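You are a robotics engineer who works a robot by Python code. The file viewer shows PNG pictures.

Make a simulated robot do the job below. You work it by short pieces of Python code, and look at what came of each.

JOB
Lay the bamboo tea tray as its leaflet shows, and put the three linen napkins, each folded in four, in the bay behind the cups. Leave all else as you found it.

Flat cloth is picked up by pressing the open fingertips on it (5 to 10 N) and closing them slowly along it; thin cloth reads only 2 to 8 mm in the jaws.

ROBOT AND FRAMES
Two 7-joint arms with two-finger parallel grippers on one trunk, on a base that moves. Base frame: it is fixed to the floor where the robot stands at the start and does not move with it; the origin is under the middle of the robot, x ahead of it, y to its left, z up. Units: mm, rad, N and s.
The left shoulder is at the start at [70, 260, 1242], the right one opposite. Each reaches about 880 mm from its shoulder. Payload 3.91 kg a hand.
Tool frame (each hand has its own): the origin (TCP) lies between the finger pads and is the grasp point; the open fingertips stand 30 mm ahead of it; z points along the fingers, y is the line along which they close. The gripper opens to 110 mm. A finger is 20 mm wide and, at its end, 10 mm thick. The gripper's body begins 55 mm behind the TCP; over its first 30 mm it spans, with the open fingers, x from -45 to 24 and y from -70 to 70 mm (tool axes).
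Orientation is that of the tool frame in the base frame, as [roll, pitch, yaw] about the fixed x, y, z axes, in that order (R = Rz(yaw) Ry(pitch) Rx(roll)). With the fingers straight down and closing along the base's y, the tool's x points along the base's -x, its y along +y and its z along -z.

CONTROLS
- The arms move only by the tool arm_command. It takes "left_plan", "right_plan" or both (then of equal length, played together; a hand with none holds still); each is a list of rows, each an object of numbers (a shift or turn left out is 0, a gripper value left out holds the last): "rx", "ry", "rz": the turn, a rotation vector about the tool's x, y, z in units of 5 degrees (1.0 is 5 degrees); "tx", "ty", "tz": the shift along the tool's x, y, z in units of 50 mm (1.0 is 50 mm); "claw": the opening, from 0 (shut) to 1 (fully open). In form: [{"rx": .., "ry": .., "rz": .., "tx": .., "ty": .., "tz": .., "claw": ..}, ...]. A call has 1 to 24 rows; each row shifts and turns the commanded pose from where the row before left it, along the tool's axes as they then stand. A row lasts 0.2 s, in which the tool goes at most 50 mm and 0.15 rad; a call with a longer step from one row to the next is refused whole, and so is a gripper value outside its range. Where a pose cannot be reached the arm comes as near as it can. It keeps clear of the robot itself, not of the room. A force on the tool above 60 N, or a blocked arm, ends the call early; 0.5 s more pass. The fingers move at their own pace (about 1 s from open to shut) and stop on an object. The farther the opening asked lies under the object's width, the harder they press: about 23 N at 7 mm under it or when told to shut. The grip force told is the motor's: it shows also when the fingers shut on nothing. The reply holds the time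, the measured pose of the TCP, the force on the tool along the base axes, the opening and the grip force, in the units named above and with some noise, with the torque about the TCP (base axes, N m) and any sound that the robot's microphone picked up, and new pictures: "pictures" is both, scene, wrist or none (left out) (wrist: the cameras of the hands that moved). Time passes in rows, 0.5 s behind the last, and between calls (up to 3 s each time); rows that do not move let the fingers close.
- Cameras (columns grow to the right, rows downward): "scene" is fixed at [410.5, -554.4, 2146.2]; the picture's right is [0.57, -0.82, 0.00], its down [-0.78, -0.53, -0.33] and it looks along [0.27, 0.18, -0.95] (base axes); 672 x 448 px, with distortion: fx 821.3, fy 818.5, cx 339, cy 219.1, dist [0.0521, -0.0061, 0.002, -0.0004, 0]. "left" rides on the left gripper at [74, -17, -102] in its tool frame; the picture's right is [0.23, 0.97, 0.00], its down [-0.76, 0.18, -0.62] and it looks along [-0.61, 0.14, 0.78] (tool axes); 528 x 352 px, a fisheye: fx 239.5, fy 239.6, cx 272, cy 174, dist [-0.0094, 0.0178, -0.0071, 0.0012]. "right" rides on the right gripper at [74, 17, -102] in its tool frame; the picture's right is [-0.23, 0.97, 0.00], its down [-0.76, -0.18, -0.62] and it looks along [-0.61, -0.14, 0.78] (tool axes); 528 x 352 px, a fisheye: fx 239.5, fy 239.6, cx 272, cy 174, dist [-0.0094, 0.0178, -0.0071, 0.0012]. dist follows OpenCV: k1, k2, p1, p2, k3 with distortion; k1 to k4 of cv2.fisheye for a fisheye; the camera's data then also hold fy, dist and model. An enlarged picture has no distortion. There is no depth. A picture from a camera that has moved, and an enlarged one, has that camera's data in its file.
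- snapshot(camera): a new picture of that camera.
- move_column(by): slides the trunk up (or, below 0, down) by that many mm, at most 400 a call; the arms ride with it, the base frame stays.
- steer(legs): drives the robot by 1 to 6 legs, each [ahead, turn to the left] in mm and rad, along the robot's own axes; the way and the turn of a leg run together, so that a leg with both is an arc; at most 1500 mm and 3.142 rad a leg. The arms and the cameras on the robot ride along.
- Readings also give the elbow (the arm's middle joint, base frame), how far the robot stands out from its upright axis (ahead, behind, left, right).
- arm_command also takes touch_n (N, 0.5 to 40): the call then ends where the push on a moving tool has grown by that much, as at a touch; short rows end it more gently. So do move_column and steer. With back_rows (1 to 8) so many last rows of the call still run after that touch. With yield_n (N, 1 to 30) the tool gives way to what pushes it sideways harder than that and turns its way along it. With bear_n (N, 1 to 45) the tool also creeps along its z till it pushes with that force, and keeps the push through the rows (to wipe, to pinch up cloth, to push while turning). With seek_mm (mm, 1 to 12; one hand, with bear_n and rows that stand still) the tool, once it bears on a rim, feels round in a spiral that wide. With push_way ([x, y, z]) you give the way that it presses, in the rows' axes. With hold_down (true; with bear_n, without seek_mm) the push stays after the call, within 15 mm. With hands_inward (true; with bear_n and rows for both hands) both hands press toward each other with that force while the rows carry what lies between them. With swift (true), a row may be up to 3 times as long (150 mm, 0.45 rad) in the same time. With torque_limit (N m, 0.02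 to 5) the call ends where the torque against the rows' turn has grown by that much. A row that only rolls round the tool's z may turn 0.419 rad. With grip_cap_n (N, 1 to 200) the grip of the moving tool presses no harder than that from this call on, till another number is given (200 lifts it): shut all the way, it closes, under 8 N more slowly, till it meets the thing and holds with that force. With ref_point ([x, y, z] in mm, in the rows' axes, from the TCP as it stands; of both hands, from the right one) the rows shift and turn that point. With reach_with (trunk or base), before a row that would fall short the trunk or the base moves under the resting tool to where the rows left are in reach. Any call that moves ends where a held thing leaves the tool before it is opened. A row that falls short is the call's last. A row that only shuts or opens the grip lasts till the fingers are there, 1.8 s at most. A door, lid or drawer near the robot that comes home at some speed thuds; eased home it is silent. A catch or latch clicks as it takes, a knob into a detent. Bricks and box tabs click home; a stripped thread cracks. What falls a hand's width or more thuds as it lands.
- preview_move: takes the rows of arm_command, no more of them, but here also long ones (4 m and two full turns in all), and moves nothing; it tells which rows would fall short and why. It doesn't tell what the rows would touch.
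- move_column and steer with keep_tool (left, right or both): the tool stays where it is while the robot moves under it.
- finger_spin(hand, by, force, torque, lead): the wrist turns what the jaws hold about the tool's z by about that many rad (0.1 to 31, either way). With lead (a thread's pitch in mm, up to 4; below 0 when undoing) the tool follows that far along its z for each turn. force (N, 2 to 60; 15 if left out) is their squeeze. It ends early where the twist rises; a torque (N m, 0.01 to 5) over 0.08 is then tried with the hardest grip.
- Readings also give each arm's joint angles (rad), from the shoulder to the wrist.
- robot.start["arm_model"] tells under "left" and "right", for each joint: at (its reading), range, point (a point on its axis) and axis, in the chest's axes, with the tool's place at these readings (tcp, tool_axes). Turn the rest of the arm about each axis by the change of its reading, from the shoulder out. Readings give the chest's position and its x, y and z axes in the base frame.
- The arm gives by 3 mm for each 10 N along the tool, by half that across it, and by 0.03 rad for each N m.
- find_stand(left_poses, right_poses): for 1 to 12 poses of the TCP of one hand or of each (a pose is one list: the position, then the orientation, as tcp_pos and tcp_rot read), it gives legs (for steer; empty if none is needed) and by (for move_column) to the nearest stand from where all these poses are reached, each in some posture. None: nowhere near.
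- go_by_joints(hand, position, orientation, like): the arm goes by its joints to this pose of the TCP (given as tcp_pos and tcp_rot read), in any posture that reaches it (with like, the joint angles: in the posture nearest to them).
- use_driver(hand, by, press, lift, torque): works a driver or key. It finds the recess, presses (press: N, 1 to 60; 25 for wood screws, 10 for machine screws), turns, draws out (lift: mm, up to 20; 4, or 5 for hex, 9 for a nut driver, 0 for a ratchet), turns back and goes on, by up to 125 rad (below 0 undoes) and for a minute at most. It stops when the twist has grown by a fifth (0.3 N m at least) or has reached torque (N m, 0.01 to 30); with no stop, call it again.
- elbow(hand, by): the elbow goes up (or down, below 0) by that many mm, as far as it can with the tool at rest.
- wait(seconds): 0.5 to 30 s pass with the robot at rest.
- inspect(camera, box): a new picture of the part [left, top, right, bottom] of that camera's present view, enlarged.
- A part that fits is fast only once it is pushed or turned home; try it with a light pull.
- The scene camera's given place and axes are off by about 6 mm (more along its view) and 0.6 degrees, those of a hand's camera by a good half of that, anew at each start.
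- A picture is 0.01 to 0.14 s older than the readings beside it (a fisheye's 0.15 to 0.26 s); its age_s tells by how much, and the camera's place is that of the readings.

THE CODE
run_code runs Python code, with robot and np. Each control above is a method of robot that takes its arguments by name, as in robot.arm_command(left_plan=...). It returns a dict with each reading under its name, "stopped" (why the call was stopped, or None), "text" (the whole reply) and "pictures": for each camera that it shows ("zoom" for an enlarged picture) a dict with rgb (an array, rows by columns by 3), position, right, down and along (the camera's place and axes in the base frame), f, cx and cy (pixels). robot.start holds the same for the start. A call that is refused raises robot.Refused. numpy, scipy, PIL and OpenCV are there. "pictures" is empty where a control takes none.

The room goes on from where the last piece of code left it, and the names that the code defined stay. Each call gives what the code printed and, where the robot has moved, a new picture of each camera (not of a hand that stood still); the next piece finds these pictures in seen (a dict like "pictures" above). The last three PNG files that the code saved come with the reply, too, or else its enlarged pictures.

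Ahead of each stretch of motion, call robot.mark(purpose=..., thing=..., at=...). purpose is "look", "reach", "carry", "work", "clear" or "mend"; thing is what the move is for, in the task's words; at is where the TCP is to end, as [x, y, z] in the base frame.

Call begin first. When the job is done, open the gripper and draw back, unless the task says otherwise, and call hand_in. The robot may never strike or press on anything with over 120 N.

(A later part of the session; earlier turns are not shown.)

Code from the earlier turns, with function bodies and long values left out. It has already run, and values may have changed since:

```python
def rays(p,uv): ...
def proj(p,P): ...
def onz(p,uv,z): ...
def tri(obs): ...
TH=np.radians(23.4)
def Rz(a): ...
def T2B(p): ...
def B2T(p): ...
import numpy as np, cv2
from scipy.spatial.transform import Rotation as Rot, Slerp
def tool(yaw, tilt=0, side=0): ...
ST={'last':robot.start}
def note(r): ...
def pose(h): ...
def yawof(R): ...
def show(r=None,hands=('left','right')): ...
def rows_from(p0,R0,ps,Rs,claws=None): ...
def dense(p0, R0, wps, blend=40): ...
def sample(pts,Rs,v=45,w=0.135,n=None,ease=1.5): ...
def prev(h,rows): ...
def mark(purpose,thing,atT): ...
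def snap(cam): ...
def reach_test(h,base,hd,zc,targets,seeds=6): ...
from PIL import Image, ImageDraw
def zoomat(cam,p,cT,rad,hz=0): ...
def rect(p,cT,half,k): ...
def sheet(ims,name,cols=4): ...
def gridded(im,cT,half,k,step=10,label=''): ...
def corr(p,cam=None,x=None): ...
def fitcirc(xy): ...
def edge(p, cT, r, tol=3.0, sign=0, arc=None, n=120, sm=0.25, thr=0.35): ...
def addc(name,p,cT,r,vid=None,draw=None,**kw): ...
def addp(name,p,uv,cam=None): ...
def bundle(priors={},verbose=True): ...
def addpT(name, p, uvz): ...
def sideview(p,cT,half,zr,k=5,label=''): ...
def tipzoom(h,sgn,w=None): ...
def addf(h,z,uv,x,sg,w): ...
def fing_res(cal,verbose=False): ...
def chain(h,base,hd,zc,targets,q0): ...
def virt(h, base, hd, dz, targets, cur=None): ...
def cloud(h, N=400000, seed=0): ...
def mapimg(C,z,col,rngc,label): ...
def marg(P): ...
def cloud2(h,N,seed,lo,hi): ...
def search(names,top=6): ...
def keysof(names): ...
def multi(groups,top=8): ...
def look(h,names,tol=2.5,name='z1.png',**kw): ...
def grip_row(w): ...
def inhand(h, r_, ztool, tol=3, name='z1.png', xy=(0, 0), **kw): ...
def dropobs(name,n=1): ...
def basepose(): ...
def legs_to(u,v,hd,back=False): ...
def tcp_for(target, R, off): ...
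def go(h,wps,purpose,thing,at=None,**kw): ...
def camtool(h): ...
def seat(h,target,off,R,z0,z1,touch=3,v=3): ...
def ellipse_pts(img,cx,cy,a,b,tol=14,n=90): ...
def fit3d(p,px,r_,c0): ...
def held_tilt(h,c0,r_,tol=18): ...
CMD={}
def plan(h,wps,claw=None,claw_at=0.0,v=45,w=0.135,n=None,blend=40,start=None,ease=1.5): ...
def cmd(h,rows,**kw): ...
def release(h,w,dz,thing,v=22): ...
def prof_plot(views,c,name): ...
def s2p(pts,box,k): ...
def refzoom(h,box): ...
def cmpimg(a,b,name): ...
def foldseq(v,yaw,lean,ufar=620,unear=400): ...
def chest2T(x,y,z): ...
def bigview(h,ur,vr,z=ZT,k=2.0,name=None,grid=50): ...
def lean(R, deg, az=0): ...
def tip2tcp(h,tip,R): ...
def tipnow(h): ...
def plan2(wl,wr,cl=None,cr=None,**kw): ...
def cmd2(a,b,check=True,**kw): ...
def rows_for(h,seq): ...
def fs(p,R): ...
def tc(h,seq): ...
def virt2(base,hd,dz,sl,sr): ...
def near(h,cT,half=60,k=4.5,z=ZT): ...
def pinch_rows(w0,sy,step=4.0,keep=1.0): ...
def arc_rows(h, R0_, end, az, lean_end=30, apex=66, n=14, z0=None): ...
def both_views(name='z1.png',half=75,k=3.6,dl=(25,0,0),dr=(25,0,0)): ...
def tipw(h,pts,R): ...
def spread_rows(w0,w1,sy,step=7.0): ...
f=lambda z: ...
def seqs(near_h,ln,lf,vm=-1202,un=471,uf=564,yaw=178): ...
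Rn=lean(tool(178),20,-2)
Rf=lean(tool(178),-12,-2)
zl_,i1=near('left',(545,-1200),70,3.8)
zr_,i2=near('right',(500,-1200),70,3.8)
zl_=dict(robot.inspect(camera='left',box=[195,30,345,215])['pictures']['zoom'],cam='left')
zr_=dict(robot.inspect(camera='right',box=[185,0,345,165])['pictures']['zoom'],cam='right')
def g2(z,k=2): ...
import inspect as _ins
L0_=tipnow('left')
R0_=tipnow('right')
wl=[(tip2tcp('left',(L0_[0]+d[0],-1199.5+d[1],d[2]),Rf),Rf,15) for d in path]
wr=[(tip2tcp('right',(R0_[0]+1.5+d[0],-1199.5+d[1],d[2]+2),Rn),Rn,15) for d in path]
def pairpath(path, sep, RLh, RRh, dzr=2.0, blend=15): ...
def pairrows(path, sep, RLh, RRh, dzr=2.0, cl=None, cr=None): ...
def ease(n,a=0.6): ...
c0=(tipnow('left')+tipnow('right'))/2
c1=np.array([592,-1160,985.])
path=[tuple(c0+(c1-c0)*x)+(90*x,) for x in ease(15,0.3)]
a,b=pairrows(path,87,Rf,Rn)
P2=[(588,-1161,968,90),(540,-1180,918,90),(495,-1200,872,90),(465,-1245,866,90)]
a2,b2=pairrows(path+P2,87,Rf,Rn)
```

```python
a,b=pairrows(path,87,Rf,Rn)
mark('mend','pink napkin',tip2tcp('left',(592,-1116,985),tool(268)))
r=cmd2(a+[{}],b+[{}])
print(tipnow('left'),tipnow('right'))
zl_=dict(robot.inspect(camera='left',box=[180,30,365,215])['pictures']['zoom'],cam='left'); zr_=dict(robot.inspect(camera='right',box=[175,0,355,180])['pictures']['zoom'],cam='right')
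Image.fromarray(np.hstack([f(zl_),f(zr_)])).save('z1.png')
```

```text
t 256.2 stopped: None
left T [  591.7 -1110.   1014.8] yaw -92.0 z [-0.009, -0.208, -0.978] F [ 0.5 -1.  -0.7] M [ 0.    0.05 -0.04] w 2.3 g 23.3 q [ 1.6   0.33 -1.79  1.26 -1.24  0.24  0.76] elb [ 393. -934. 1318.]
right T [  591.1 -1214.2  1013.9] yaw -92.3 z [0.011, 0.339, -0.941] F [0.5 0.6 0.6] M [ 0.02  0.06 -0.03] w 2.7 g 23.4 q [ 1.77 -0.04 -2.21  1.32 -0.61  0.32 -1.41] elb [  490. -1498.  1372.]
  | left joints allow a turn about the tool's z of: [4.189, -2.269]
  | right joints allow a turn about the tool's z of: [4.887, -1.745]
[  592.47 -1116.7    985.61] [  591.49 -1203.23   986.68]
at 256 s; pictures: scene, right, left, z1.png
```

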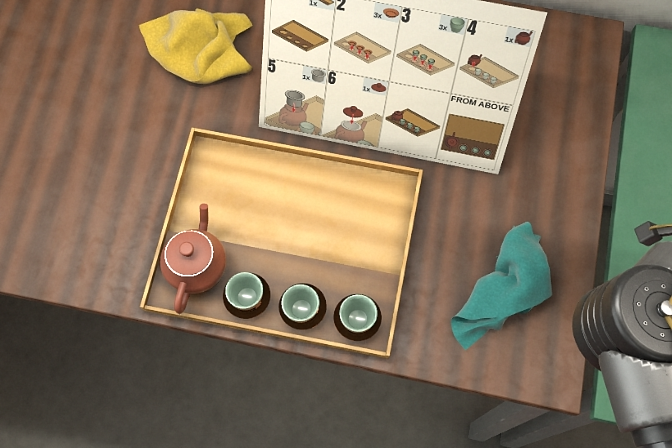

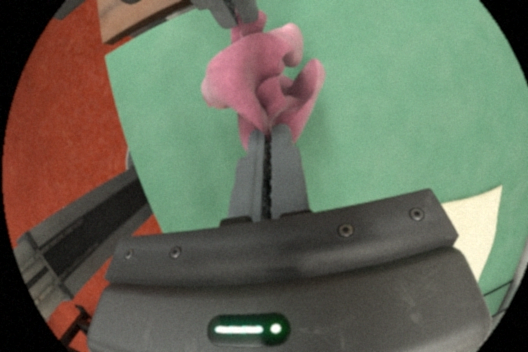

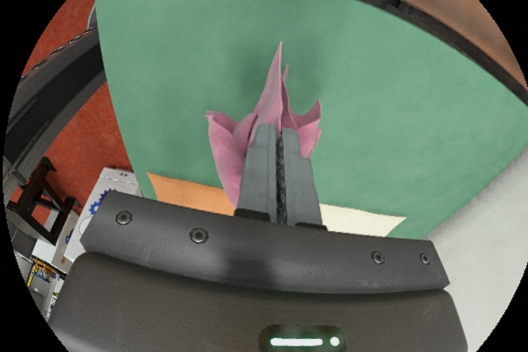

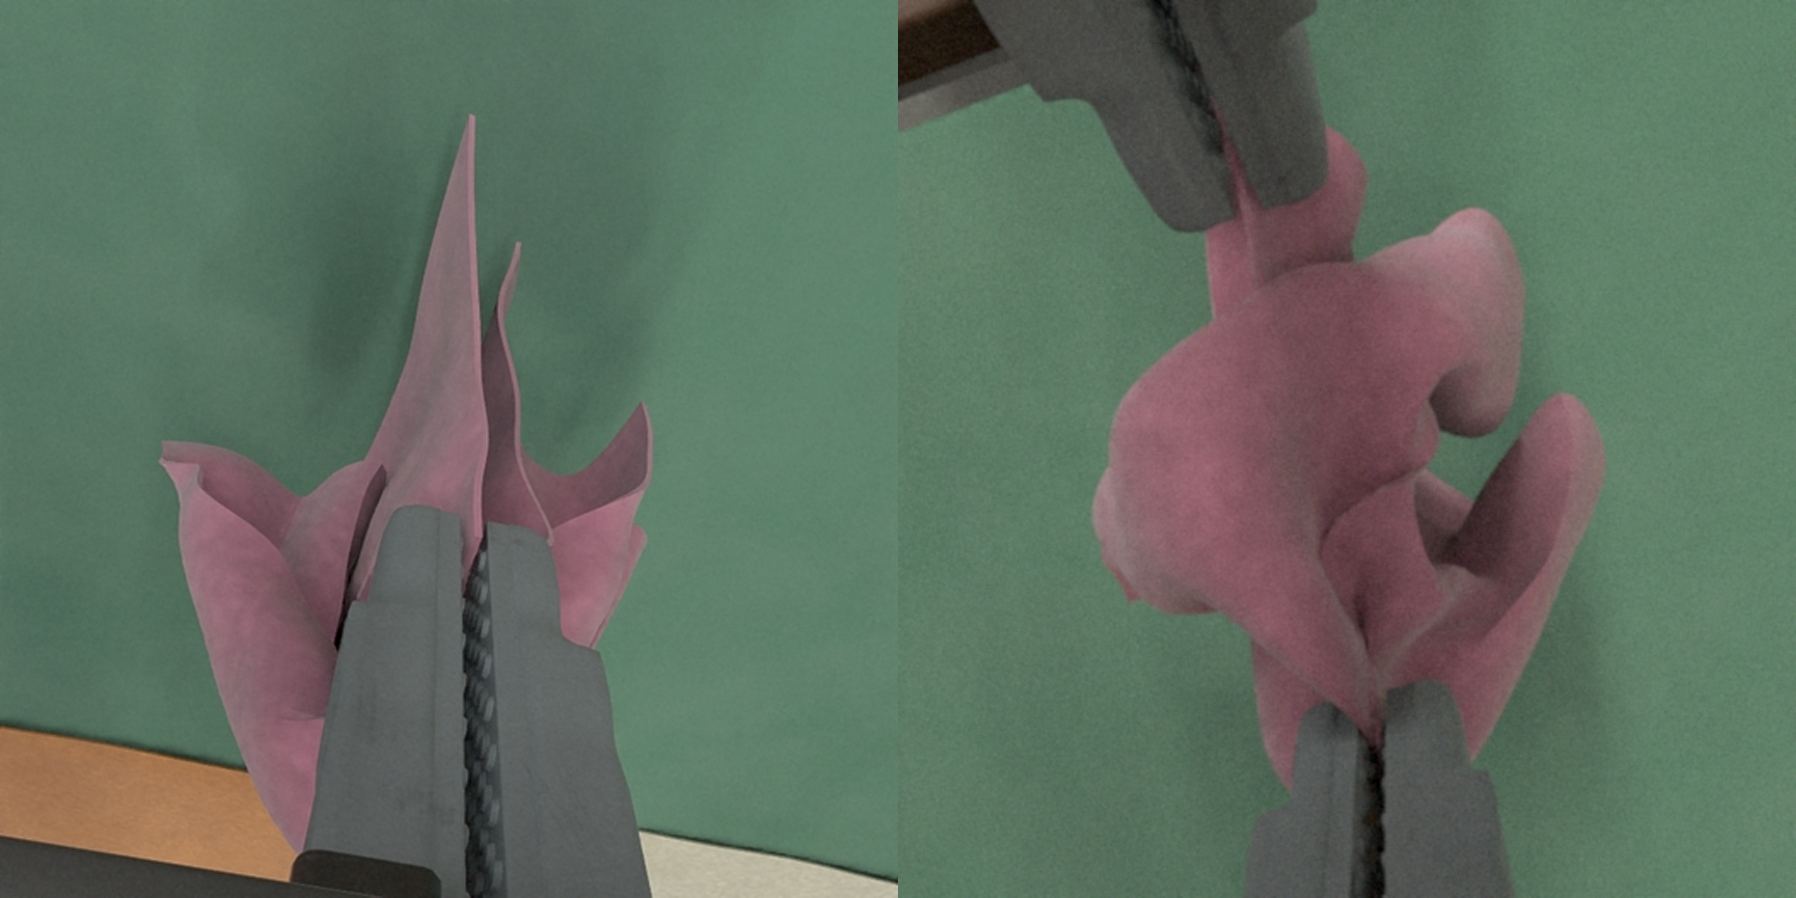

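```python
def polyline(pts,step):
    pts=np.array(pts,float); d=np.r_[0,np.cumsum(np.linalg.norm(np.diff(pts[:,:3],axis=0),axis=1))]
    n=int(np.ceil(d[-1]/step)); s=ease(n,0.3)*d[-1]
    out=np.array([np.interp(s,d,pts[:,k]) for k in range(pts.shape[1])]).T
    sm=out.copy(); ext=np.vstack([pts[0],out]); sm[:-1]=0.25*ext[:-2]+0.5*ext[1:-1]+0.25*ext[2:]
    return [tuple(x) for x in sm]
path=polyline([(592,-1160,985,90),(584,-1160,964,90),(535,-1172,918,90),(490,-1192,876,90),(462,-1245,868,90)],13)
a,b=pairrows(path,87.5,Rf,Rn); print(len(a))
mark('mend','pink napkin',tip2tcp('left',(462,-1201,868),tool(268)))
r=cmd2(a+[{}],b+[{}])
print(tipnow('left'),tipnow('right'))
zl_,i1=near('left',(520,-1230),95,2.8); zr_,i2=near('right',(520,-1230),95,2.8); sheet([zl_['rgb'],zr_['rgb'],i1,i2],'z1.png',2)
```

```text
17
t 260.5 stopped: None
left T [  461.7 -1194.1   896.9] yaw -92.1 z [-0.009, -0.209, -0.978] F [ 0.4 -1.5 -0.3] M [-0.05  0.03 -0.03] w 2.3 g 23.0 q [ 1.35  0.34 -1.81  1.71 -1.09 -0.16  1.12] elb [ 380. -932. 1227.]
right T [  462.2 -1300.4   897.5] yaw -92.0 z [0.01, 0.342, -0.94] F [0.6 1.9 0.8] M [ 0.06  0.07 -0.02] w 2.7 g 23.4 q [ 1.54  0.17 -2.2   1.82 -0.61 -0.24 -1.42] elb [  507. -1578.  1284.]
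  | left joints allow a turn about the tool's z of: [4.363, -1.92]
  | right joints allow a turn about the tool's z of: [4.712, -1.745]
[  462.38 -1200.78   867.72] [  462.55 -1289.33   870.31]
at 260 s; pictures: scene, right, left, z1.png
```

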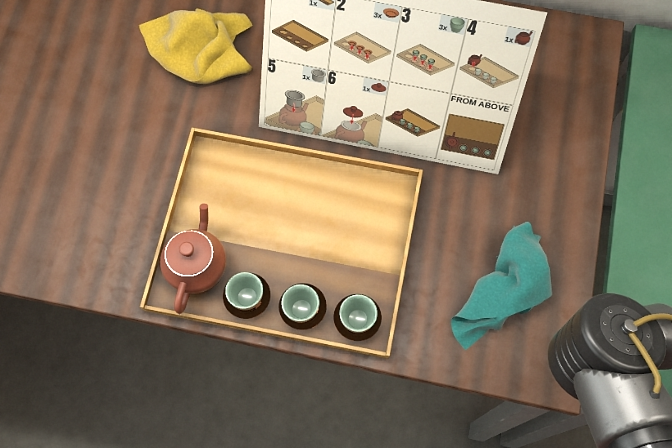

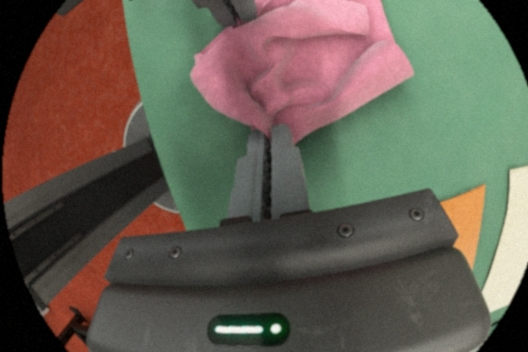

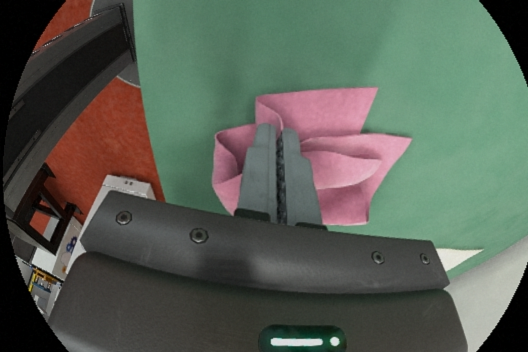

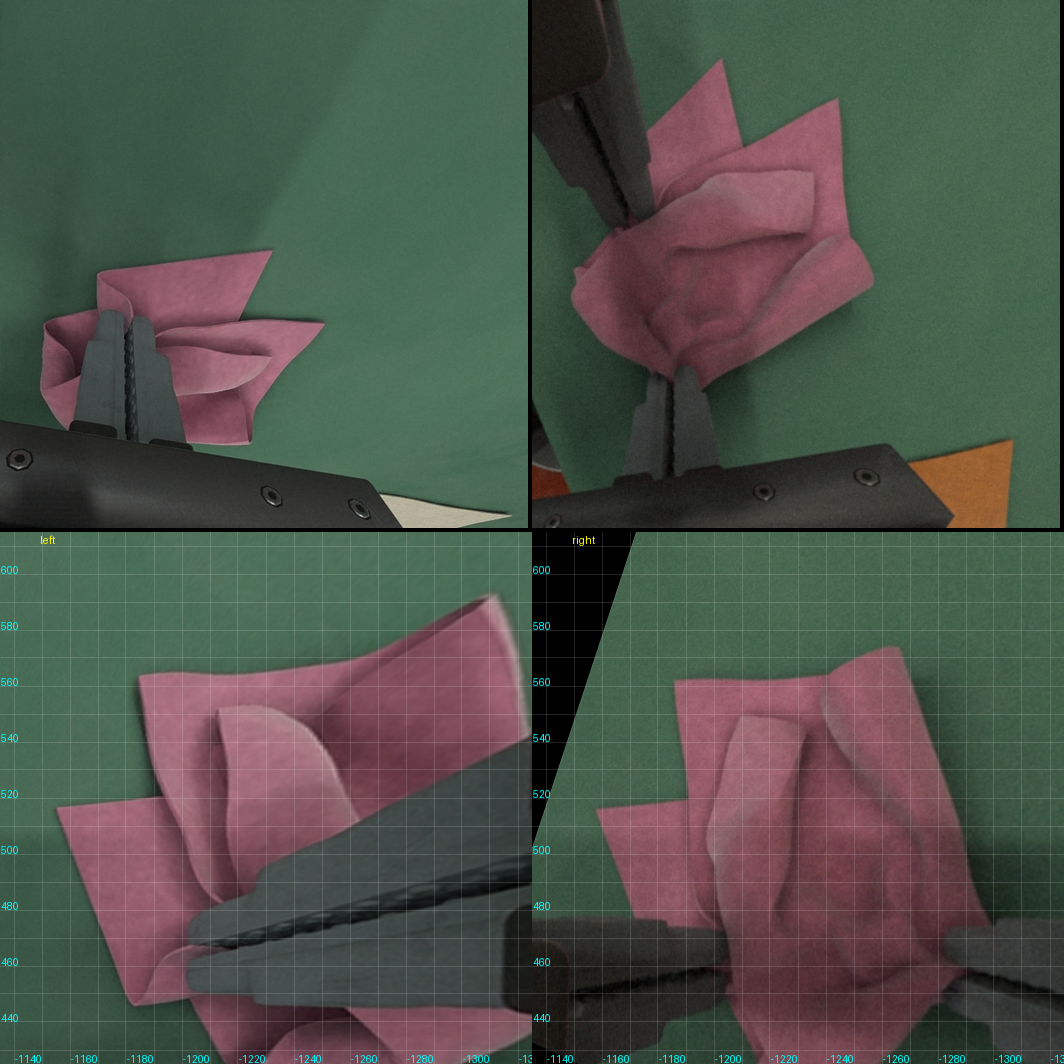

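```python
bp,hd0=basepose(); print(bp,hd0)
R2=tool(178); R180=tool(180)
def T(h,seq): return tc(h,[(np.array(p,float),R) for p,R in seq])
def test(base,hd,dz,un=402,uf=632,v0=-1160,v1=-1312,phi=40,pit=18):
    Ra=lean(R180,phi,90); Rb=lean(R180,20,90)
    sl=[((430,-1170,1140),R180),((520,-1175,1000),R180),((uf,-1180,862),R180),((uf,-1180,862),R180),((uf,v0,985),R180),((uf,(v0+v1)/2,915),lean(R180,10,90)),((uf,v1,862),Rb)]
    sr=[((430,-1420,1000),R180),((420,-1420,960),R180),((un,-1300,900),R180),((un,-1180,853),R180),((un,v0,985),R180),((un,(v0+v1)/2,915),lean(R180,10,90)),((un,v1,862),Rb)]
    o1=virt2(base,hd,dz,T('left',sl),T('right',sr))
    sl=[((430,-1170,940),R180),((un,v1+92,853),R180),((un,v1+76,853),R180),(((un+uf)/2,v1+80,930),lean(lean(R180,15,-90),pit/2,180)),((uf,v1+80,870),lean(lean(R180,15,-90),pit,180))]
    sr=[((un,v1,900),Rb),((un,v1,866),Ra),((un,v1,866),Ra),(((un+uf)/2,v1,930),lean(lean(R180,25,90),pit/2,180)),((uf,v1,870),lean(lean(R180,25,90),pit,180))]
    o2=virt2(base,hd,dz,T('left',sl),T('right',sr))
    return o1,o2
for dz in (0,-60):
    for phi in (35,45):
        print(dz,phi,test(bp[:2],hd0,dz,phi=phi))
```

```text
[   18.51 -1353.69  1315.5 ] 9.277733936232858
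0 35 ('left hand would fall short: row 6, 7 (row 6: the arm would meet the other arm; short by 18.0 mm and 0.035 rad; no clear posture reaches the last pose ', 'left hand would fall short: row 5 (row 5: joint 3 at its end (1 is at the shoulder); short by 30.0 mm and 0.035 rad; the last pose is in reach with th')
0 45 ('left hand would fall short: row 6, 7 (row 6: the arm would meet the other arm; short by 18.0 mm and 0.035 rad; no clear posture reaches the last pose ', 'left hand would fall short: row 5 (row 5: joint 3 at its end (1 is at the shoulder); short by 30.0 mm and 0.035 rad; the last pose is in reach with th')
-60 35 ('left hand would fall short: row 6, 7 (row 6: the arm would meet the other arm; short by 5.0 mm and 0.0 rad; no clear posture reaches the last pose fro', 'left hand would fall short: row 5 (row 5: joint 3 at its end (1 is at the shoulder); short by 18.0 mm and 0.017 rad; another posture of the arm reache')
-60 45 ('left hand would fall short: row 6, 7 (row 6: the arm would meet the other arm; short by 5.0 mm and 0.0 rad; no clear posture reaches the last pose fro', 'left hand would fall short: row 5 (row 5: joint 3 at its end (1 is at the shoulder); short by 18.0 mm and 0.017 rad; another posture of the arm reache')
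at 260 s; pictures: scene
```

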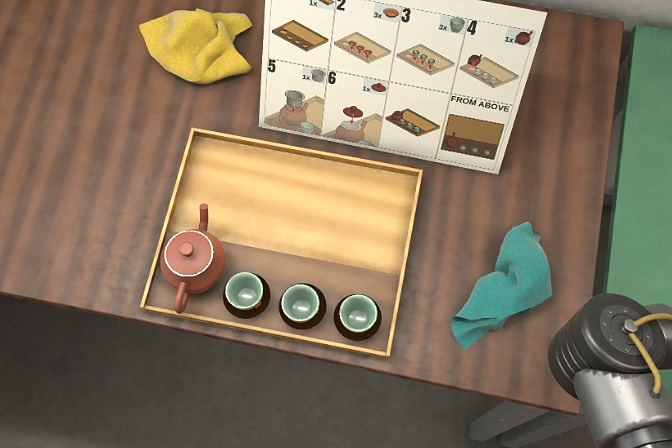

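```python
def virt2f(base,hd,dz,sl,sr):
    r=ST['last']; cp=np.array(r['chest position']); Rc=np.array(r['chest axes']).T
    Rb=Rz(TH+np.radians(hd)); pb=T2B([base[0],base[1],cp[2]+dz]); pl={}
    for h,tg in (('left',sl),('right',sr)):
        p0,R0=pose(h); pl[h+'_plan']=rows_from(p0,R0,[cp+Rc@Rb.T@(T2B(p)-pb) for p,R in tg],[Rc@Rb.T@R for p,R in tg])
    t=robot.preview_move(**pl)['text']
    if 'every row' in t: return 'OK'
    import re
    return ' | '.join(m[0][0]+':'+m[1]+' '+m[2][:34]+' '+m[3] for m in re.findall(r'(left|right) hand would fall short: row ([\d, ]+) \(row \d+: ([^;]*); short by ([\d.]+)',t)) or t[:200]
def gen(al,c,phi=40,pit=15,drag=160,half=113):
    a=np.radians(al); e=np.array([np.sin(a),np.cos(a),0]); g=np.array([np.cos(a),-np.sin(a),0]); az_e=90-al; az_g=-al
    R=tool(270-al); c=np.array([c[0],c[1],0.]); Z=lambda z:np.array([0,0,z])
    A=c-half*e; L=c+half*e; back=az_g+180
    Rb=lean(R,20,back); Ra=lean(R,phi,back)
    sl=[(L-drag*g+Z(985),R),(L-drag/2*g+Z(915),lean(R,10,back)),(L+Z(862),Rb),(L-40*g+Z(920),R),(A-130*g+Z(900),R),(A-90*g+Z(853),R),(A-74*g+Z(853),R),(c-80*g+Z(930),lean(lean(R,15,az_g),pit/2,az_e+180)),(L-80*g+Z(870),lean(lean(R,15,az_g),pit,az_e+180))]
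    sr=[(A-drag*g+Z(985),R),(A-drag/2*g+Z(915),lean(R,10,back)),(A+Z(862),Rb),(A+Z(866),Ra),(A+Z(866),Ra),(A+Z(866),Ra),(A+Z(866),Ra),(c+Z(930),lean(lean(R,27,back),pit/2,az_e+180)),(L+Z(870),lean(lean(R,27,back),pit,az_e+180))]
    return T('left',sl),T('right',sr)
import time; t0=time.time()
for al in (30,45,60):
  for c in ((500,-40),(540,-40),(500,-100),(540,-100)):
    for dz in (-50,):
        print(al,c,dz,virt2f((0,0),0,dz,*gen(al,c)))
print(time.time()-t0)
```

```text
30 (500, -40) -50 r:9 joint 3 at its end (1 is at the sh 64.0
30 (540, -40) -50 l:3 joint 3 at its end (1 is at the sh 27.0 | r:9 joint 3 at its end (1 is at the sh 104.0
30 (500, -100) -50 l:3, 6, 7 joint 2, 3 at its end (1 is at the 22.0 | r:9 joint 3 at its end (1 is at the sh 48.0
30 (540, -100) -50 l:3, 4, 6, 7 joint 2, 3 at its end (1 is at the 44.0 | r:9 joint 3 at its end (1 is at the sh 89.0
45 (500, -40) -50 l:3 joint 2, 3 at its end (1 is at the 20.0 | r:9 joint 3 at its end (1 is at the sh 43.0
45 (540, -40) -50 l:3, 4 joint 3 at its end (1 is at the sh 48.0 | r:9 joint 3 at its end (1 is at the sh 77.0
45 (500, -100) -50 l:3, 4 joint 2 at its end (1 is at the sh 48.0 | r:9 joint 3 at its end (1 is at the sh 31.0
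45 (540, -100) -50 l:3, 4 joint 2, 3 at its end (1 is at the 68.0 | r:9 joint 3 at its end (1 is at the sh 67.0
60 (500, -40) -50 l:3 joint 2, 3 at its end (1 is at the 39.0 | r:9 joint 3 at its end (1 is at the sh 20.0
60 (540, -40) -50 l:3, 4 joint 2, 3 at its end (1 is at the 67.0 | r:9 joint 3 at its end (1 is at the sh 51.0
60 (500, -100) -50 l:3, 4 joint 2 at its end (1 is at the sh 71.0 | r:9 joint 3 at its end (1 is at the sh 10.0
60 (540, -100) -50 l:3, 4 joint 2, 3 at its end (1 is at the 90.0 | r:9 joint 3 at its end (1 is at the sh 43.0
3.963529109954834
at 260 s; pictures: scene
```

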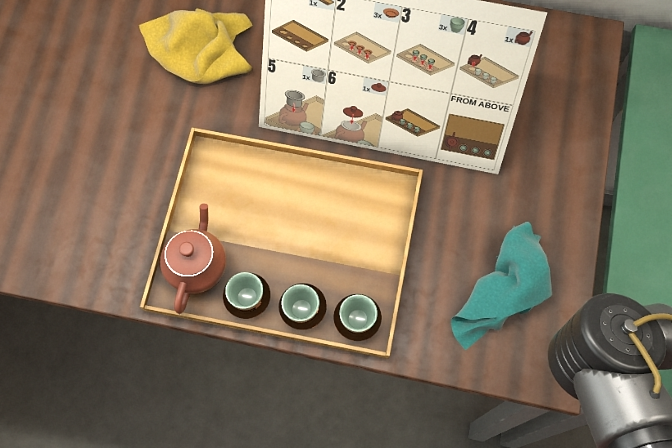

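```python
t0=time.time()
for al in (60,75):
  for c in ((450,-10),(480,-10),(450,-50),(480,-50)):
    for dz in (-50,-130):
        print(al,c,dz,virt2f((0,0),0,dz,*gen(al,c)))
print(time.time()-t0)
```

```text
60 (450, -10) -50 OK
60 (450, -10) -130 OK
60 (480, -10) -50 l:3 joint 2, 3 at its end (1 is at the 13.0 | r:9 joint 3 at its end (1 is at the sh 11.0
60 (480, -10) -130 l:3 joint 2, 3 at its end (1 is at the 7.0
60 (450, -50) -50 l:3 joint 2 at its end (1 is at the sh 19.0
60 (450, -50) -130 l:3 joint 2, 5 at its end (1 is at the 12.0
60 (480, -50) -50 l:3 joint 2 at its end (1 is at the sh 34.0
60 (480, -50) -130 l:3 joint 2 at its end (1 is at the sh 28.0
75 (450, -10) -50 l:3 joint 2, 5 at its end (1 is at the 13.0
75 (450, -10) -130 l:3 joint 2, 5 at its end (1 is at the 5.0
75 (480, -10) -50 l:3 joint 2 at its end (1 is at the sh 30.0
75 (480, -10) -130 l:3 joint 2 at its end (1 is at the sh 23.0
75 (450, -50) -50 l:3 joint 2, 5 at its end (1 is at the 36.0
75 (450, -50) -130 l:3 joint 2, 5 at its end (1 is at the 30.0
75 (480, -50) -50 l:3, 4 joint 2 at its end (1 is at the sh 53.0
75 (480, -50) -130 l:3, 4 joint 2, 5 at its end (1 is at the 46.0
2.9449687004089355
at 260 s; pictures: scene
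```

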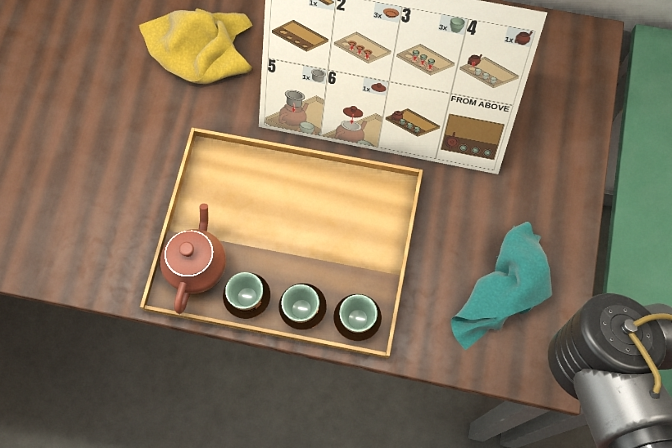

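```python
R210=tool(210); R210L=lean(R210,-8,30)
pr=B2T(pose('right')[0]); Rr=CMD['right']
wr=[(pr+[0,-25,50],Rr,20),(np.array([470,-1470,1030.]),R210)]
tl=tipnow('left')
wl=[(tip2tcp('left',tl+[0,0,8],CMD['left']),CMD['left'],4),(tip2tcp('left',(450,-1215,1000),tool(245)),tool(245)),(tip2tcp('left',(385,-1275,1150),R210),R210)]
a,b=plan2(wl,wr,v=24,n=20)
a=[{},{}]+a+[{}]; b=[grip_row(30),{}]+b+[{}]
print(robot.preview_move(left_plan=a,right_plan=b)['text'])
mark('mend','pink napkin',wl[-1][0])
r=cmd2(a,b)
print(tipnow('left'),tipnow('right'))
```

```text
every row is in reach
t 265.7 stopped: None
left T [  384.  -1276.4  1179.3] yaw -149.8 z [-0.006, 0.006, -1.0] F [ 0.3 -0.  -0.6] M [-0.01  0.04  0.02] w 2.3 g 23.1 q [ 2.09  0.06 -1.69  2.09 -1.23  0.41  0.87] elb [  373. -1041.  1500.]
right T [  469.8 -1471.3  1029.7] yaw -149.9 z [-0.002, -0.001, -1.0] F [ 0.4  0.1 -0.5] M [-0.01  0.06 -0.01] w 29.7 g 0.0 q [ 1.93  0.4  -2.2   2.17 -1.    0.02 -0.26] elb [  487. -1667.  1423.]
  | left joints allow a turn about the tool's z of: [3.84, -2.094]
  | right joints allow a turn about the tool's z of: [3.316, -2.793]
[  384.79 -1276.63  1149.45] [  469.84 -1470.5   1000.7 ]
at 266 s; pictures: scene, right, left
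```

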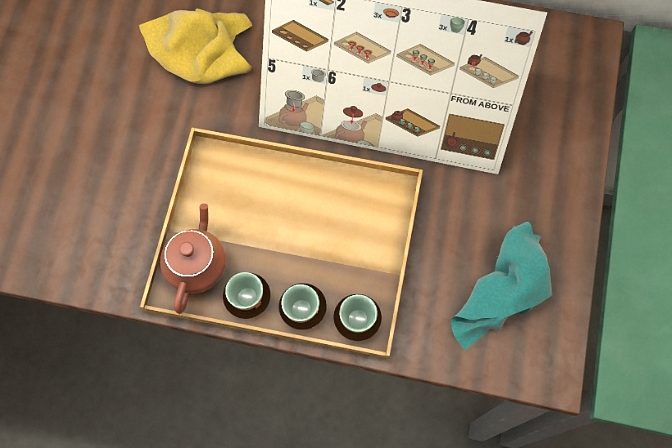

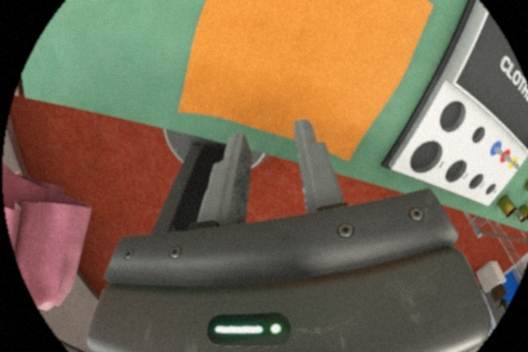

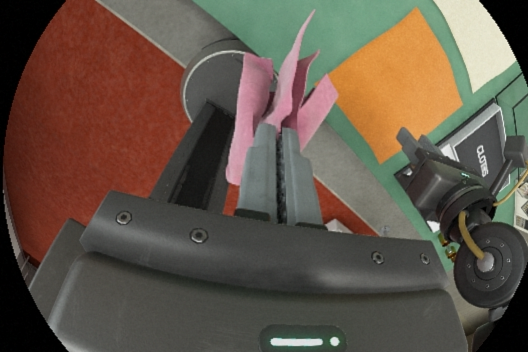

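```python
zl_=dict(robot.inspect(camera='left',box=[190,0,380,200])['pictures']['zoom'],cam='left'); zr_=dict(robot.inspect(camera='right',box=[0,130,130,330])['pictures']['zoom'],cam='right')
Image.fromarray(g2(zl_,1.8)).save('a.png'); Image.fromarray(g2(zr_,1.8)).save('b.png')
c=corr(zr_); print(B2T(c['position']),B2T(c['along']),B2T(c['right']),B2T(c['down']),c['f'])
for z_ in (1150,1100,1050,1000,950,900,860):
    print(z_,proj(c,T2B([[385,-1276,z_]]))*1.8)
```

```text
[  544.8  -1446.54  1130.31] [-0.6  -0.18 -0.78] [ 0.29 -0.96  0.  ] [-0.74 -0.22  0.63] 123.1
1150 [[-458.12  892.65]]
1100 [[-49.16 630.52]]
1050 [[110.36 528.28]]
1000 [[195.31 473.82]]
950 [[248.08 440.  ]]
900 [[284.05 416.95]]
860 [[305.5 403.2]]
at 267 s; pictures: a.png, b.png
```

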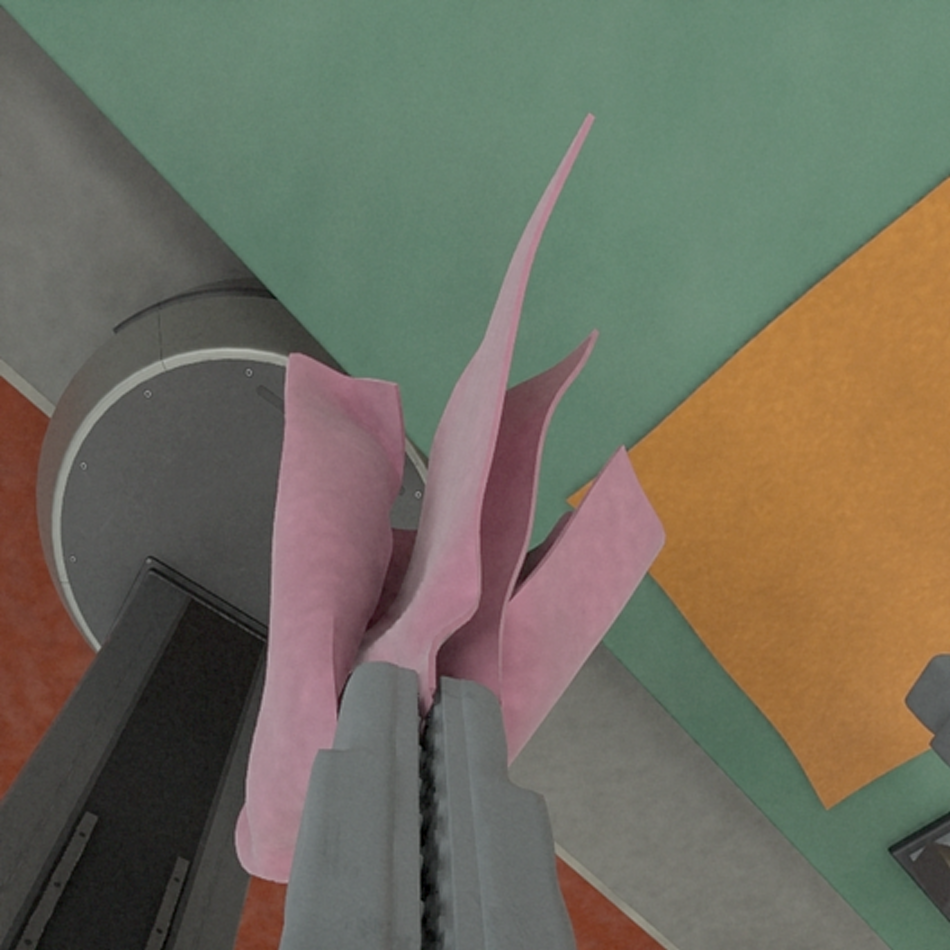

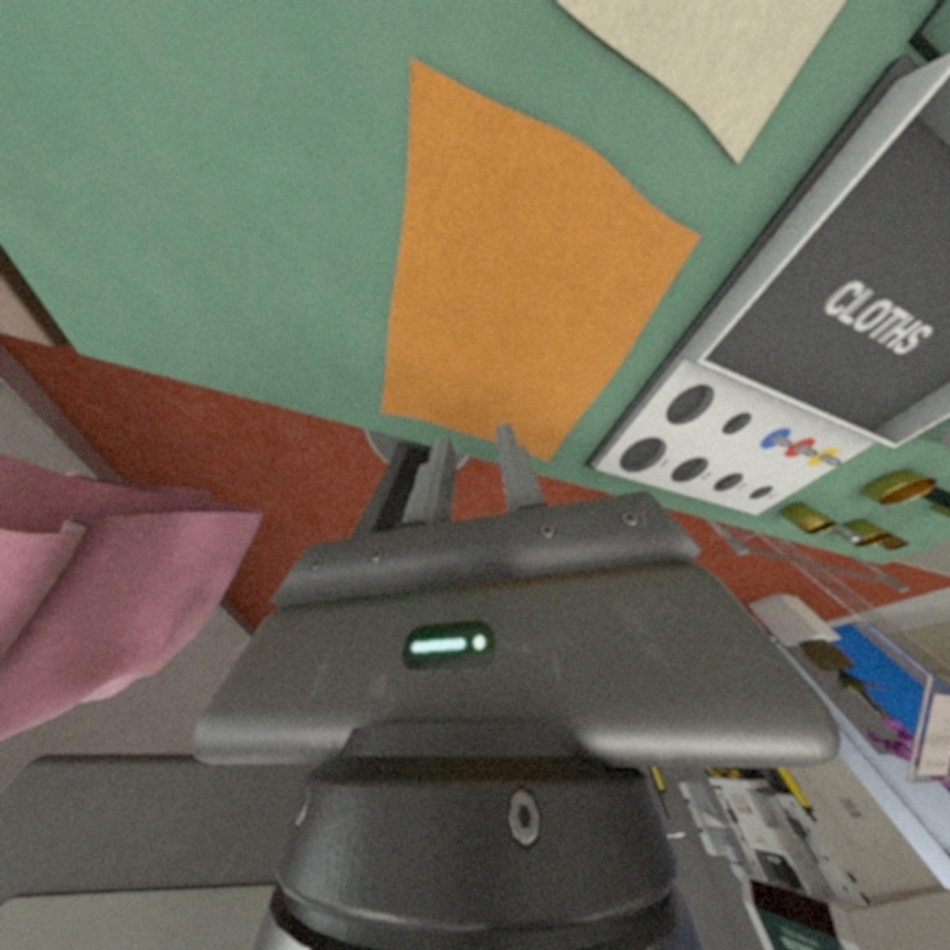

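```python
rows=[dict(tz=-1.0),dict(tz=2.4),dict(tz=-2.4),dict(tz=2.4),dict(tz=-2.4),dict(tz=1.0),{},{},{}]
print(robot.preview_move(left_plan=rows)['text'])
mark('mend','pink napkin',B2T(pose('left')[0]))
r=note(robot.arm_command(left_plan=rows,swift=True)); show(r,['left'])
zl_=dict(robot.inspect(camera='left',box=[190,0,380,200])['pictures']['zoom'],cam='left'); rr=snap('right')
sheet([g2(zl_,1.0),rr['rgb']],'z1.png',2) if False else None
Image.fromarray(g2(zl_,1.6)).save('a.png'); Image.fromarray(f(rr)).save('b.png')
```

```text
every row is in reach
t 269.2 stopped: None
left T [  384.6 -1276.5  1179.2] yaw -150.2 z [-0.001, 0.006, -1.0] F [ 0.4  0.1 -0.4] M [-0.02  0.04  0.02] w 2.3 g 22.6 q [ 2.14  0.05 -1.74  2.1  -1.16  0.42  0.87] elb [  366. -1045.  1514.]
  | left joints allow a turn about the tool's z of: [3.84, -2.094]
at 269 s; pictures: scene, a.png, b.png
```

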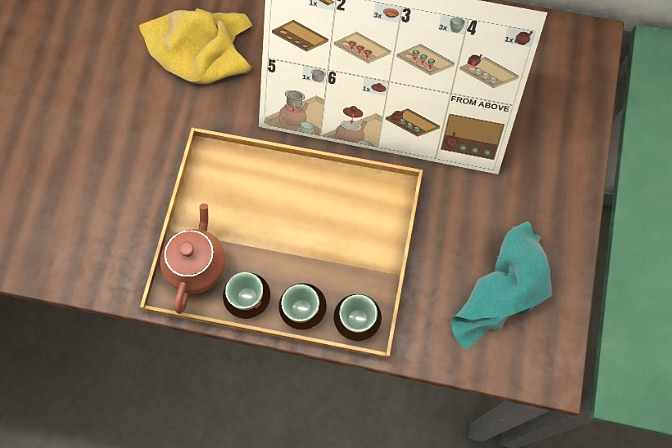

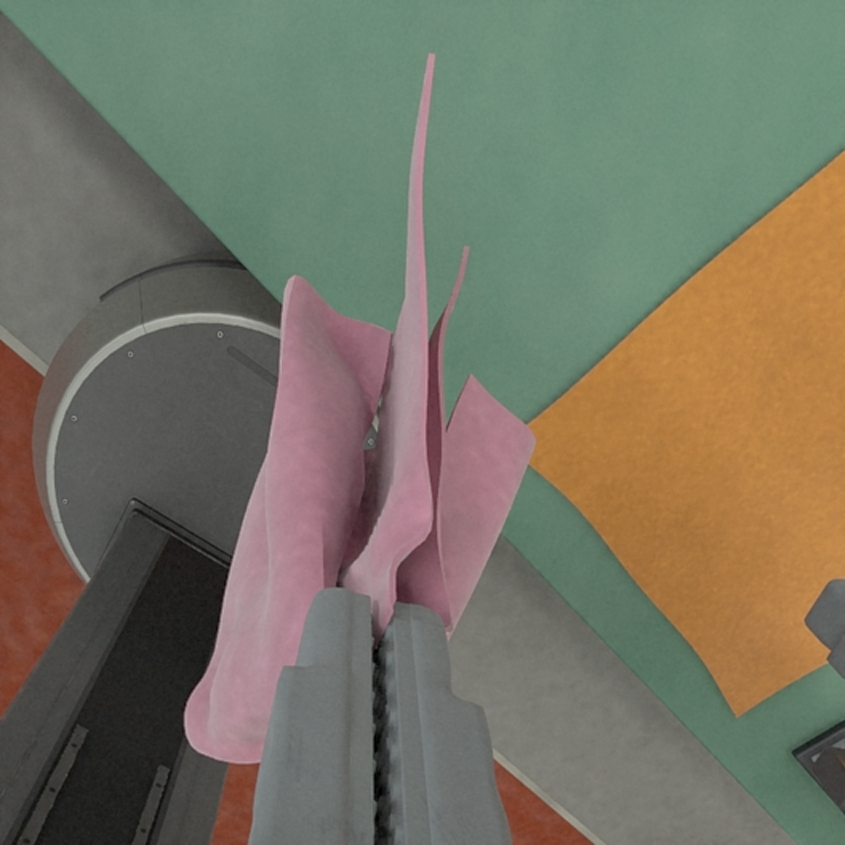

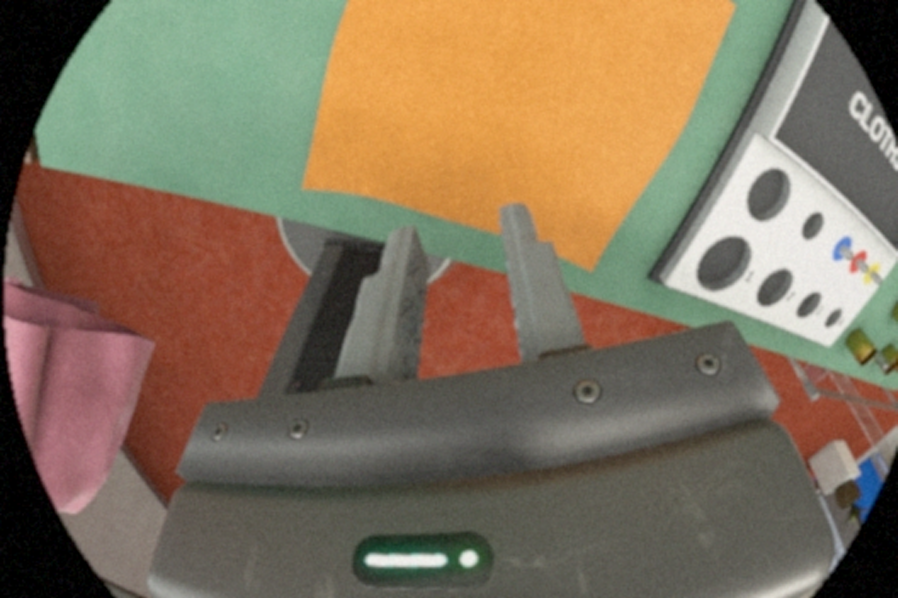

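```python
R270=tool(270)
wl=tipw('left',[(385,-1245,1035),(420,-1242,1003),(590,-1240,876),(628,-1240,864)],R270)
wl=[w+(18,) for w in wl]
a1=plan('left',wl[:1],v=35,ease=1.0)
p1=(T2B(wl[0][0]),R270)
a2=plan('left',wl[1:],v=16,start=p1,ease=1.0)
print(len(a1),len(a2))
print(prev('left',plan('left',wl,n=22)))
mark('mend','pink napkin',wl[-1][0])
r=cmd('left',a1)
a2=plan('left',wl[1:],v=16,ease=1.0)
r=cmd('left',a2+[{}]); show(r,['left'])
zl_,i1=near('left',(545,-1240),115,2.3); zr_,i2=near('right',(545,-1240),115,2.3); sheet([zl_['rgb'],zr_['rgb'],i1,i2],'z1.png',2)
```

```text
9 20
every row is in reach
t 278.0 stopped: None
left T [  626.8 -1237.9   894.4] yaw -89.8 z [0.004, 0.002, -1.0] F [ 0.  -0.2 -0.2] M [ 0.03  0.04 -0.03] w 2.3 g 22.2 q [ 1.43 -0.28 -2.27  0.6  -1.05  0.44  0.88] elb [  413. -1154.  1246.]
  | left joints allow a turn about the tool's z of: [4.189, -2.443]
at 278 s; pictures: scene, left, z1.png
```

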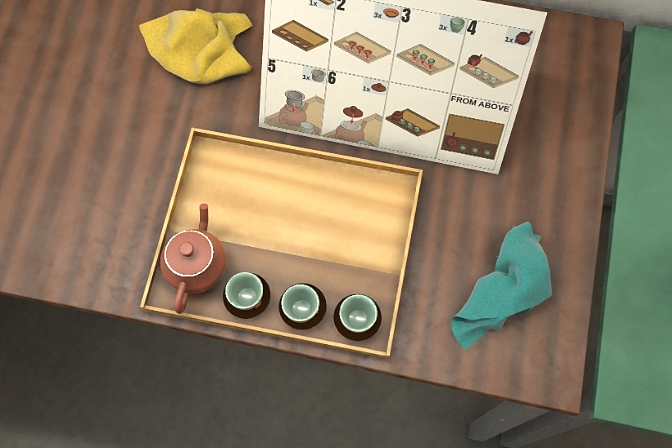

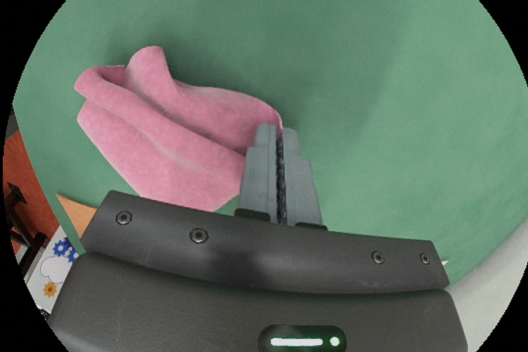

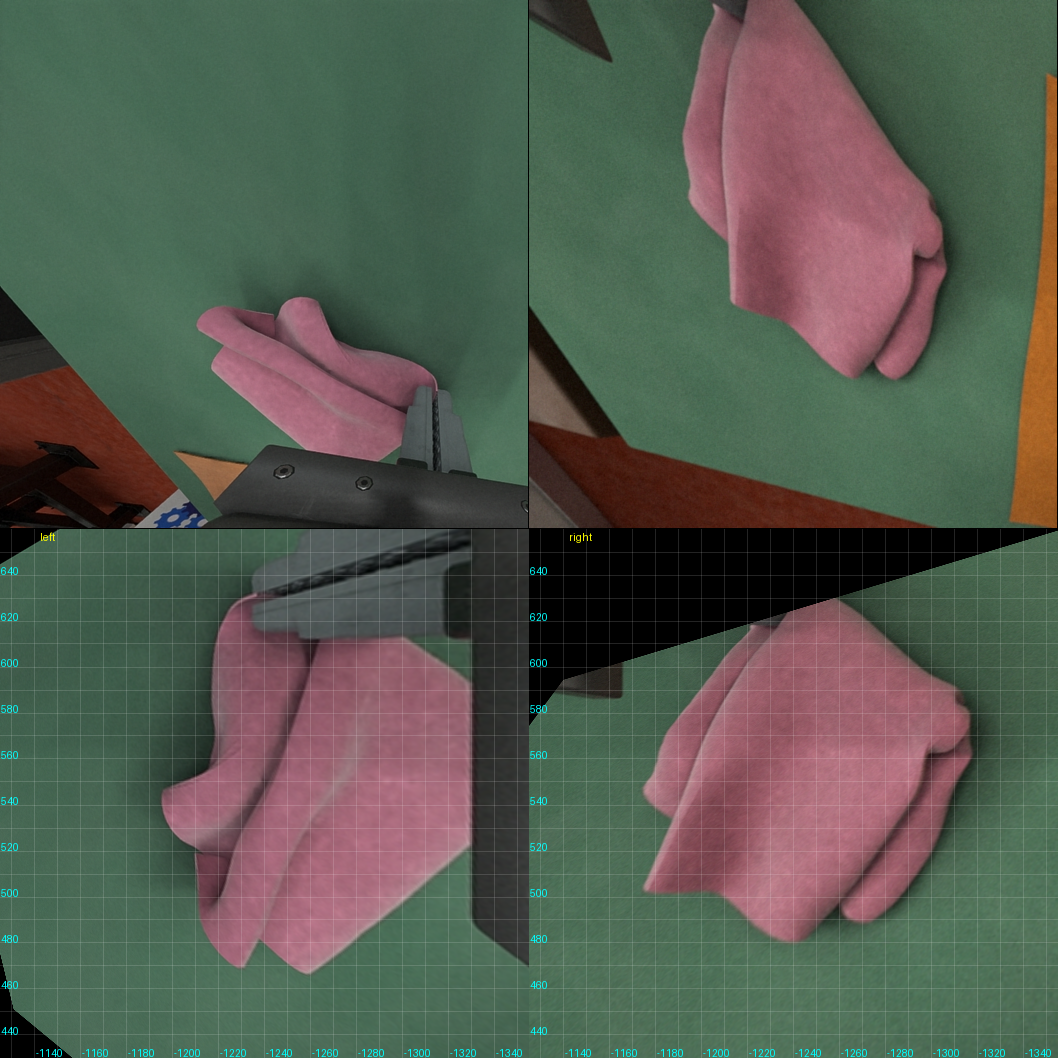

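```python
tl=tipnow('left'); print(tl)
def pv(sl,sr): return virt2f(bp[:2],hd0,0,T('left',sl),T('right',sr))
for yl in (270,240,215):
  for yr,ln in ((180,25),(180,32),(150,20),(120,10),(90,0),(270,0)):
    for P in ((525,-1245),(510,-1240)):
        Rr=lean(tool(yr),ln,yr-180) if yr>=150 else lean(tool(yr),ln,yr-180)
        sl=[(tl,tool(yl))]*3; sr=[((P[0]-10,P[1]-100,950),Rr),((P[0],P[1],900),Rr),((P[0],P[1],858),Rr)]
        print(yl,yr,ln,P,pv(sl,sr))
```

```text
[  627.91 -1238.34   864.55]
270 180 25 (525, -1245) r:2 the arm would meet the other arm 47.0
270 180 25 (510, -1240) r:2 the arm would meet the other arm 42.0
270 180 32 (525, -1245) OK
270 180 32 (510, -1240) r:2 the arm would meet the other arm 9.0
270 150 20 (525, -1245) r:2, 3 the arm would meet the other arm 104.0
270 150 20 (510, -1240) r:2, 3 the arm would meet the other arm 103.0
270 120 10 (525, -1245) r:2, 3 the arm would meet the other arm 100.0
270 120 10 (510, -1240) r:2, 3 the arm would meet the other arm 103.0
270 90 0 (525, -1245) r:2, 3 the arm would meet the other arm 67.0
270 90 0 (510, -1240) r:2, 3 the arm would meet the other arm 67.0
270 270 0 (525, -1245) r:2, 3 the arm would meet the other arm 67.0
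270 270 0 (510, -1240) r:2, 3 the arm would meet the other arm 64.0
240 180 25 (525, -1245) r:2 the arm would meet the other arm 42.0
240 180 25 (510, -1240) r:2 the arm would meet the other arm 34.0
240 180 32 (525, -1245) OK
240 180 32 (510, -1240) OK
240 150 20 (525, -1245) r:2, 3 the arm would meet the other arm 103.0
240 150 20 (510, -1240) r:2, 3 the arm would meet the other arm 100.0
240 120 10 (525, -1245) r:2, 3 the arm would meet the other arm 100.0
240 120 10 (510, -1240) r:2, 3 the arm would meet the other arm 103.0
240 90 0 (525, -1245) r:2, 3 the arm would meet the other arm 72.0
240 90 0 (510, -1240) r:2, 3 the arm would meet the other arm 67.0
240 270 0 (525, -1245) r:2, 3 the arm would meet the other arm 72.0
240 270 0 (510, -1240) r:2, 3 the arm would meet the other arm 64.0
215 180 25 (525, -1245) r:2 the arm would meet the other arm 42.0
215 180 25 (510, -1240) r:2 the arm would meet the other arm 36.0
215 180 32 (525, -1245) OK
215 180 32 (510, -1240) OK
215 150 20 (525, -1245) r:2, 3 the arm would meet the other arm 103.0
215 150 20 (510, -1240) r:2, 3 the arm would meet the other arm 100.0
215 120 10 (525, -1245) r:2, 3 the arm would meet the other arm 100.0
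215 120 10 (510, -1240) r:2, 3 the arm would meet the other arm 103.0
215 90 0 (525, -1245) r:2, 3 the arm would meet the other arm 75.0
215 90 0 (510, -1240) r:2, 3 the arm would meet the other arm 67.0
215 270 0 (525, -1245) r:2, 3 the arm would meet the other arm 75.0
215 270 0 (510, -1240) r:2, 3 the arm would meet the other arm 64.0
at 278 s; pictures: scene
```

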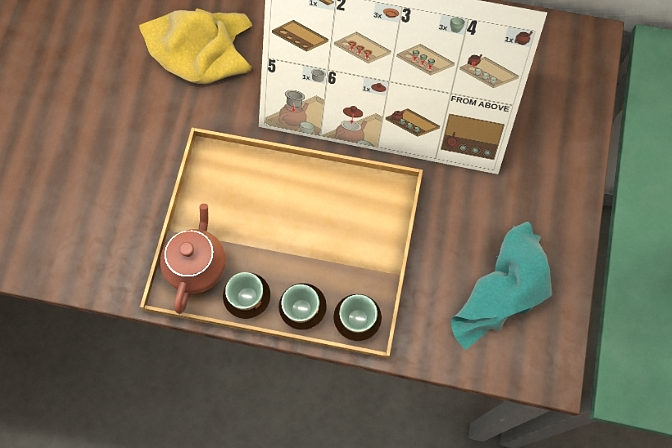

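```python
Rr=lean(tool(180),32,0)
wr=tipw('right',[(515,-1345,945),(527,-1246,905),(528,-1243,866)],Rr)
r=go('right',wr,'mend','pink napkin',claw=44,v=35)
def down_in_tool(h): return [float(x) for x in pose(h)[1].T@np.array([0,0,-1.])]
zr_,i2=near('right',(545,-1240),100,2.6); sheet([zr_['rgb'],i2],'z0.png',2)
r=cmd('right',[{}]*4+pinch_rows(44,0),bear_n=7,push_way=down_in_tool('right')); show(r)
print(tipnow('right'))
zl_,i1=near('left',(545,-1240),115,2.3); zr_,i2=near('right',(545,-1240),115,2.3); sheet([zl_['rgb'],zr_['rgb'],i1,i2],'z1.png',2)
```

```text
rows 12
t 280.7 stopped: None
right T [  512.7 -1244.    890.2] yaw 179.8 z [0.531, -0.006, -0.847] F [ 1.5 -0.2 -0.4] M [0.03 0.14 0.01] w 43.7 g 0.1 q [ 1.45 -0.28 -2.17  1.46 -1.22 -0.58  0.43] elb [  455. -1415.  1255.]
  | right joints allow a turn about the tool's z of: [2.618, -3.491]
t 286.1 stopped: None
left T [  626.5 -1238.2   894.5] yaw -89.8 z [0.004, 0.002, -1.0] F [ 0.   0.  -0.3] M [-0.    0.02 -0.03] w 2.3 g 23.3 q [ 1.43 -0.28 -2.27  0.59 -1.04  0.44  0.88] elb [  412. -1155.  1246.]
right T [  512.6 -1244.    883.9] yaw 179.6 z [0.531, -0.007, -0.847] F [ 1.2 -0.6  6.5] M [-0.04  0.08 -0.02] w 2.7 g 23.5 q [ 1.43 -0.28 -2.18  1.44 -1.21 -0.58  0.42] elb [  454. -1416.  1249.]
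  | right joints allow a turn about the tool's z of: [2.793, -3.491]
[  528.62 -1243.41   859.48]
at 286 s; pictures: scene, right, z0.png, z1.png
```

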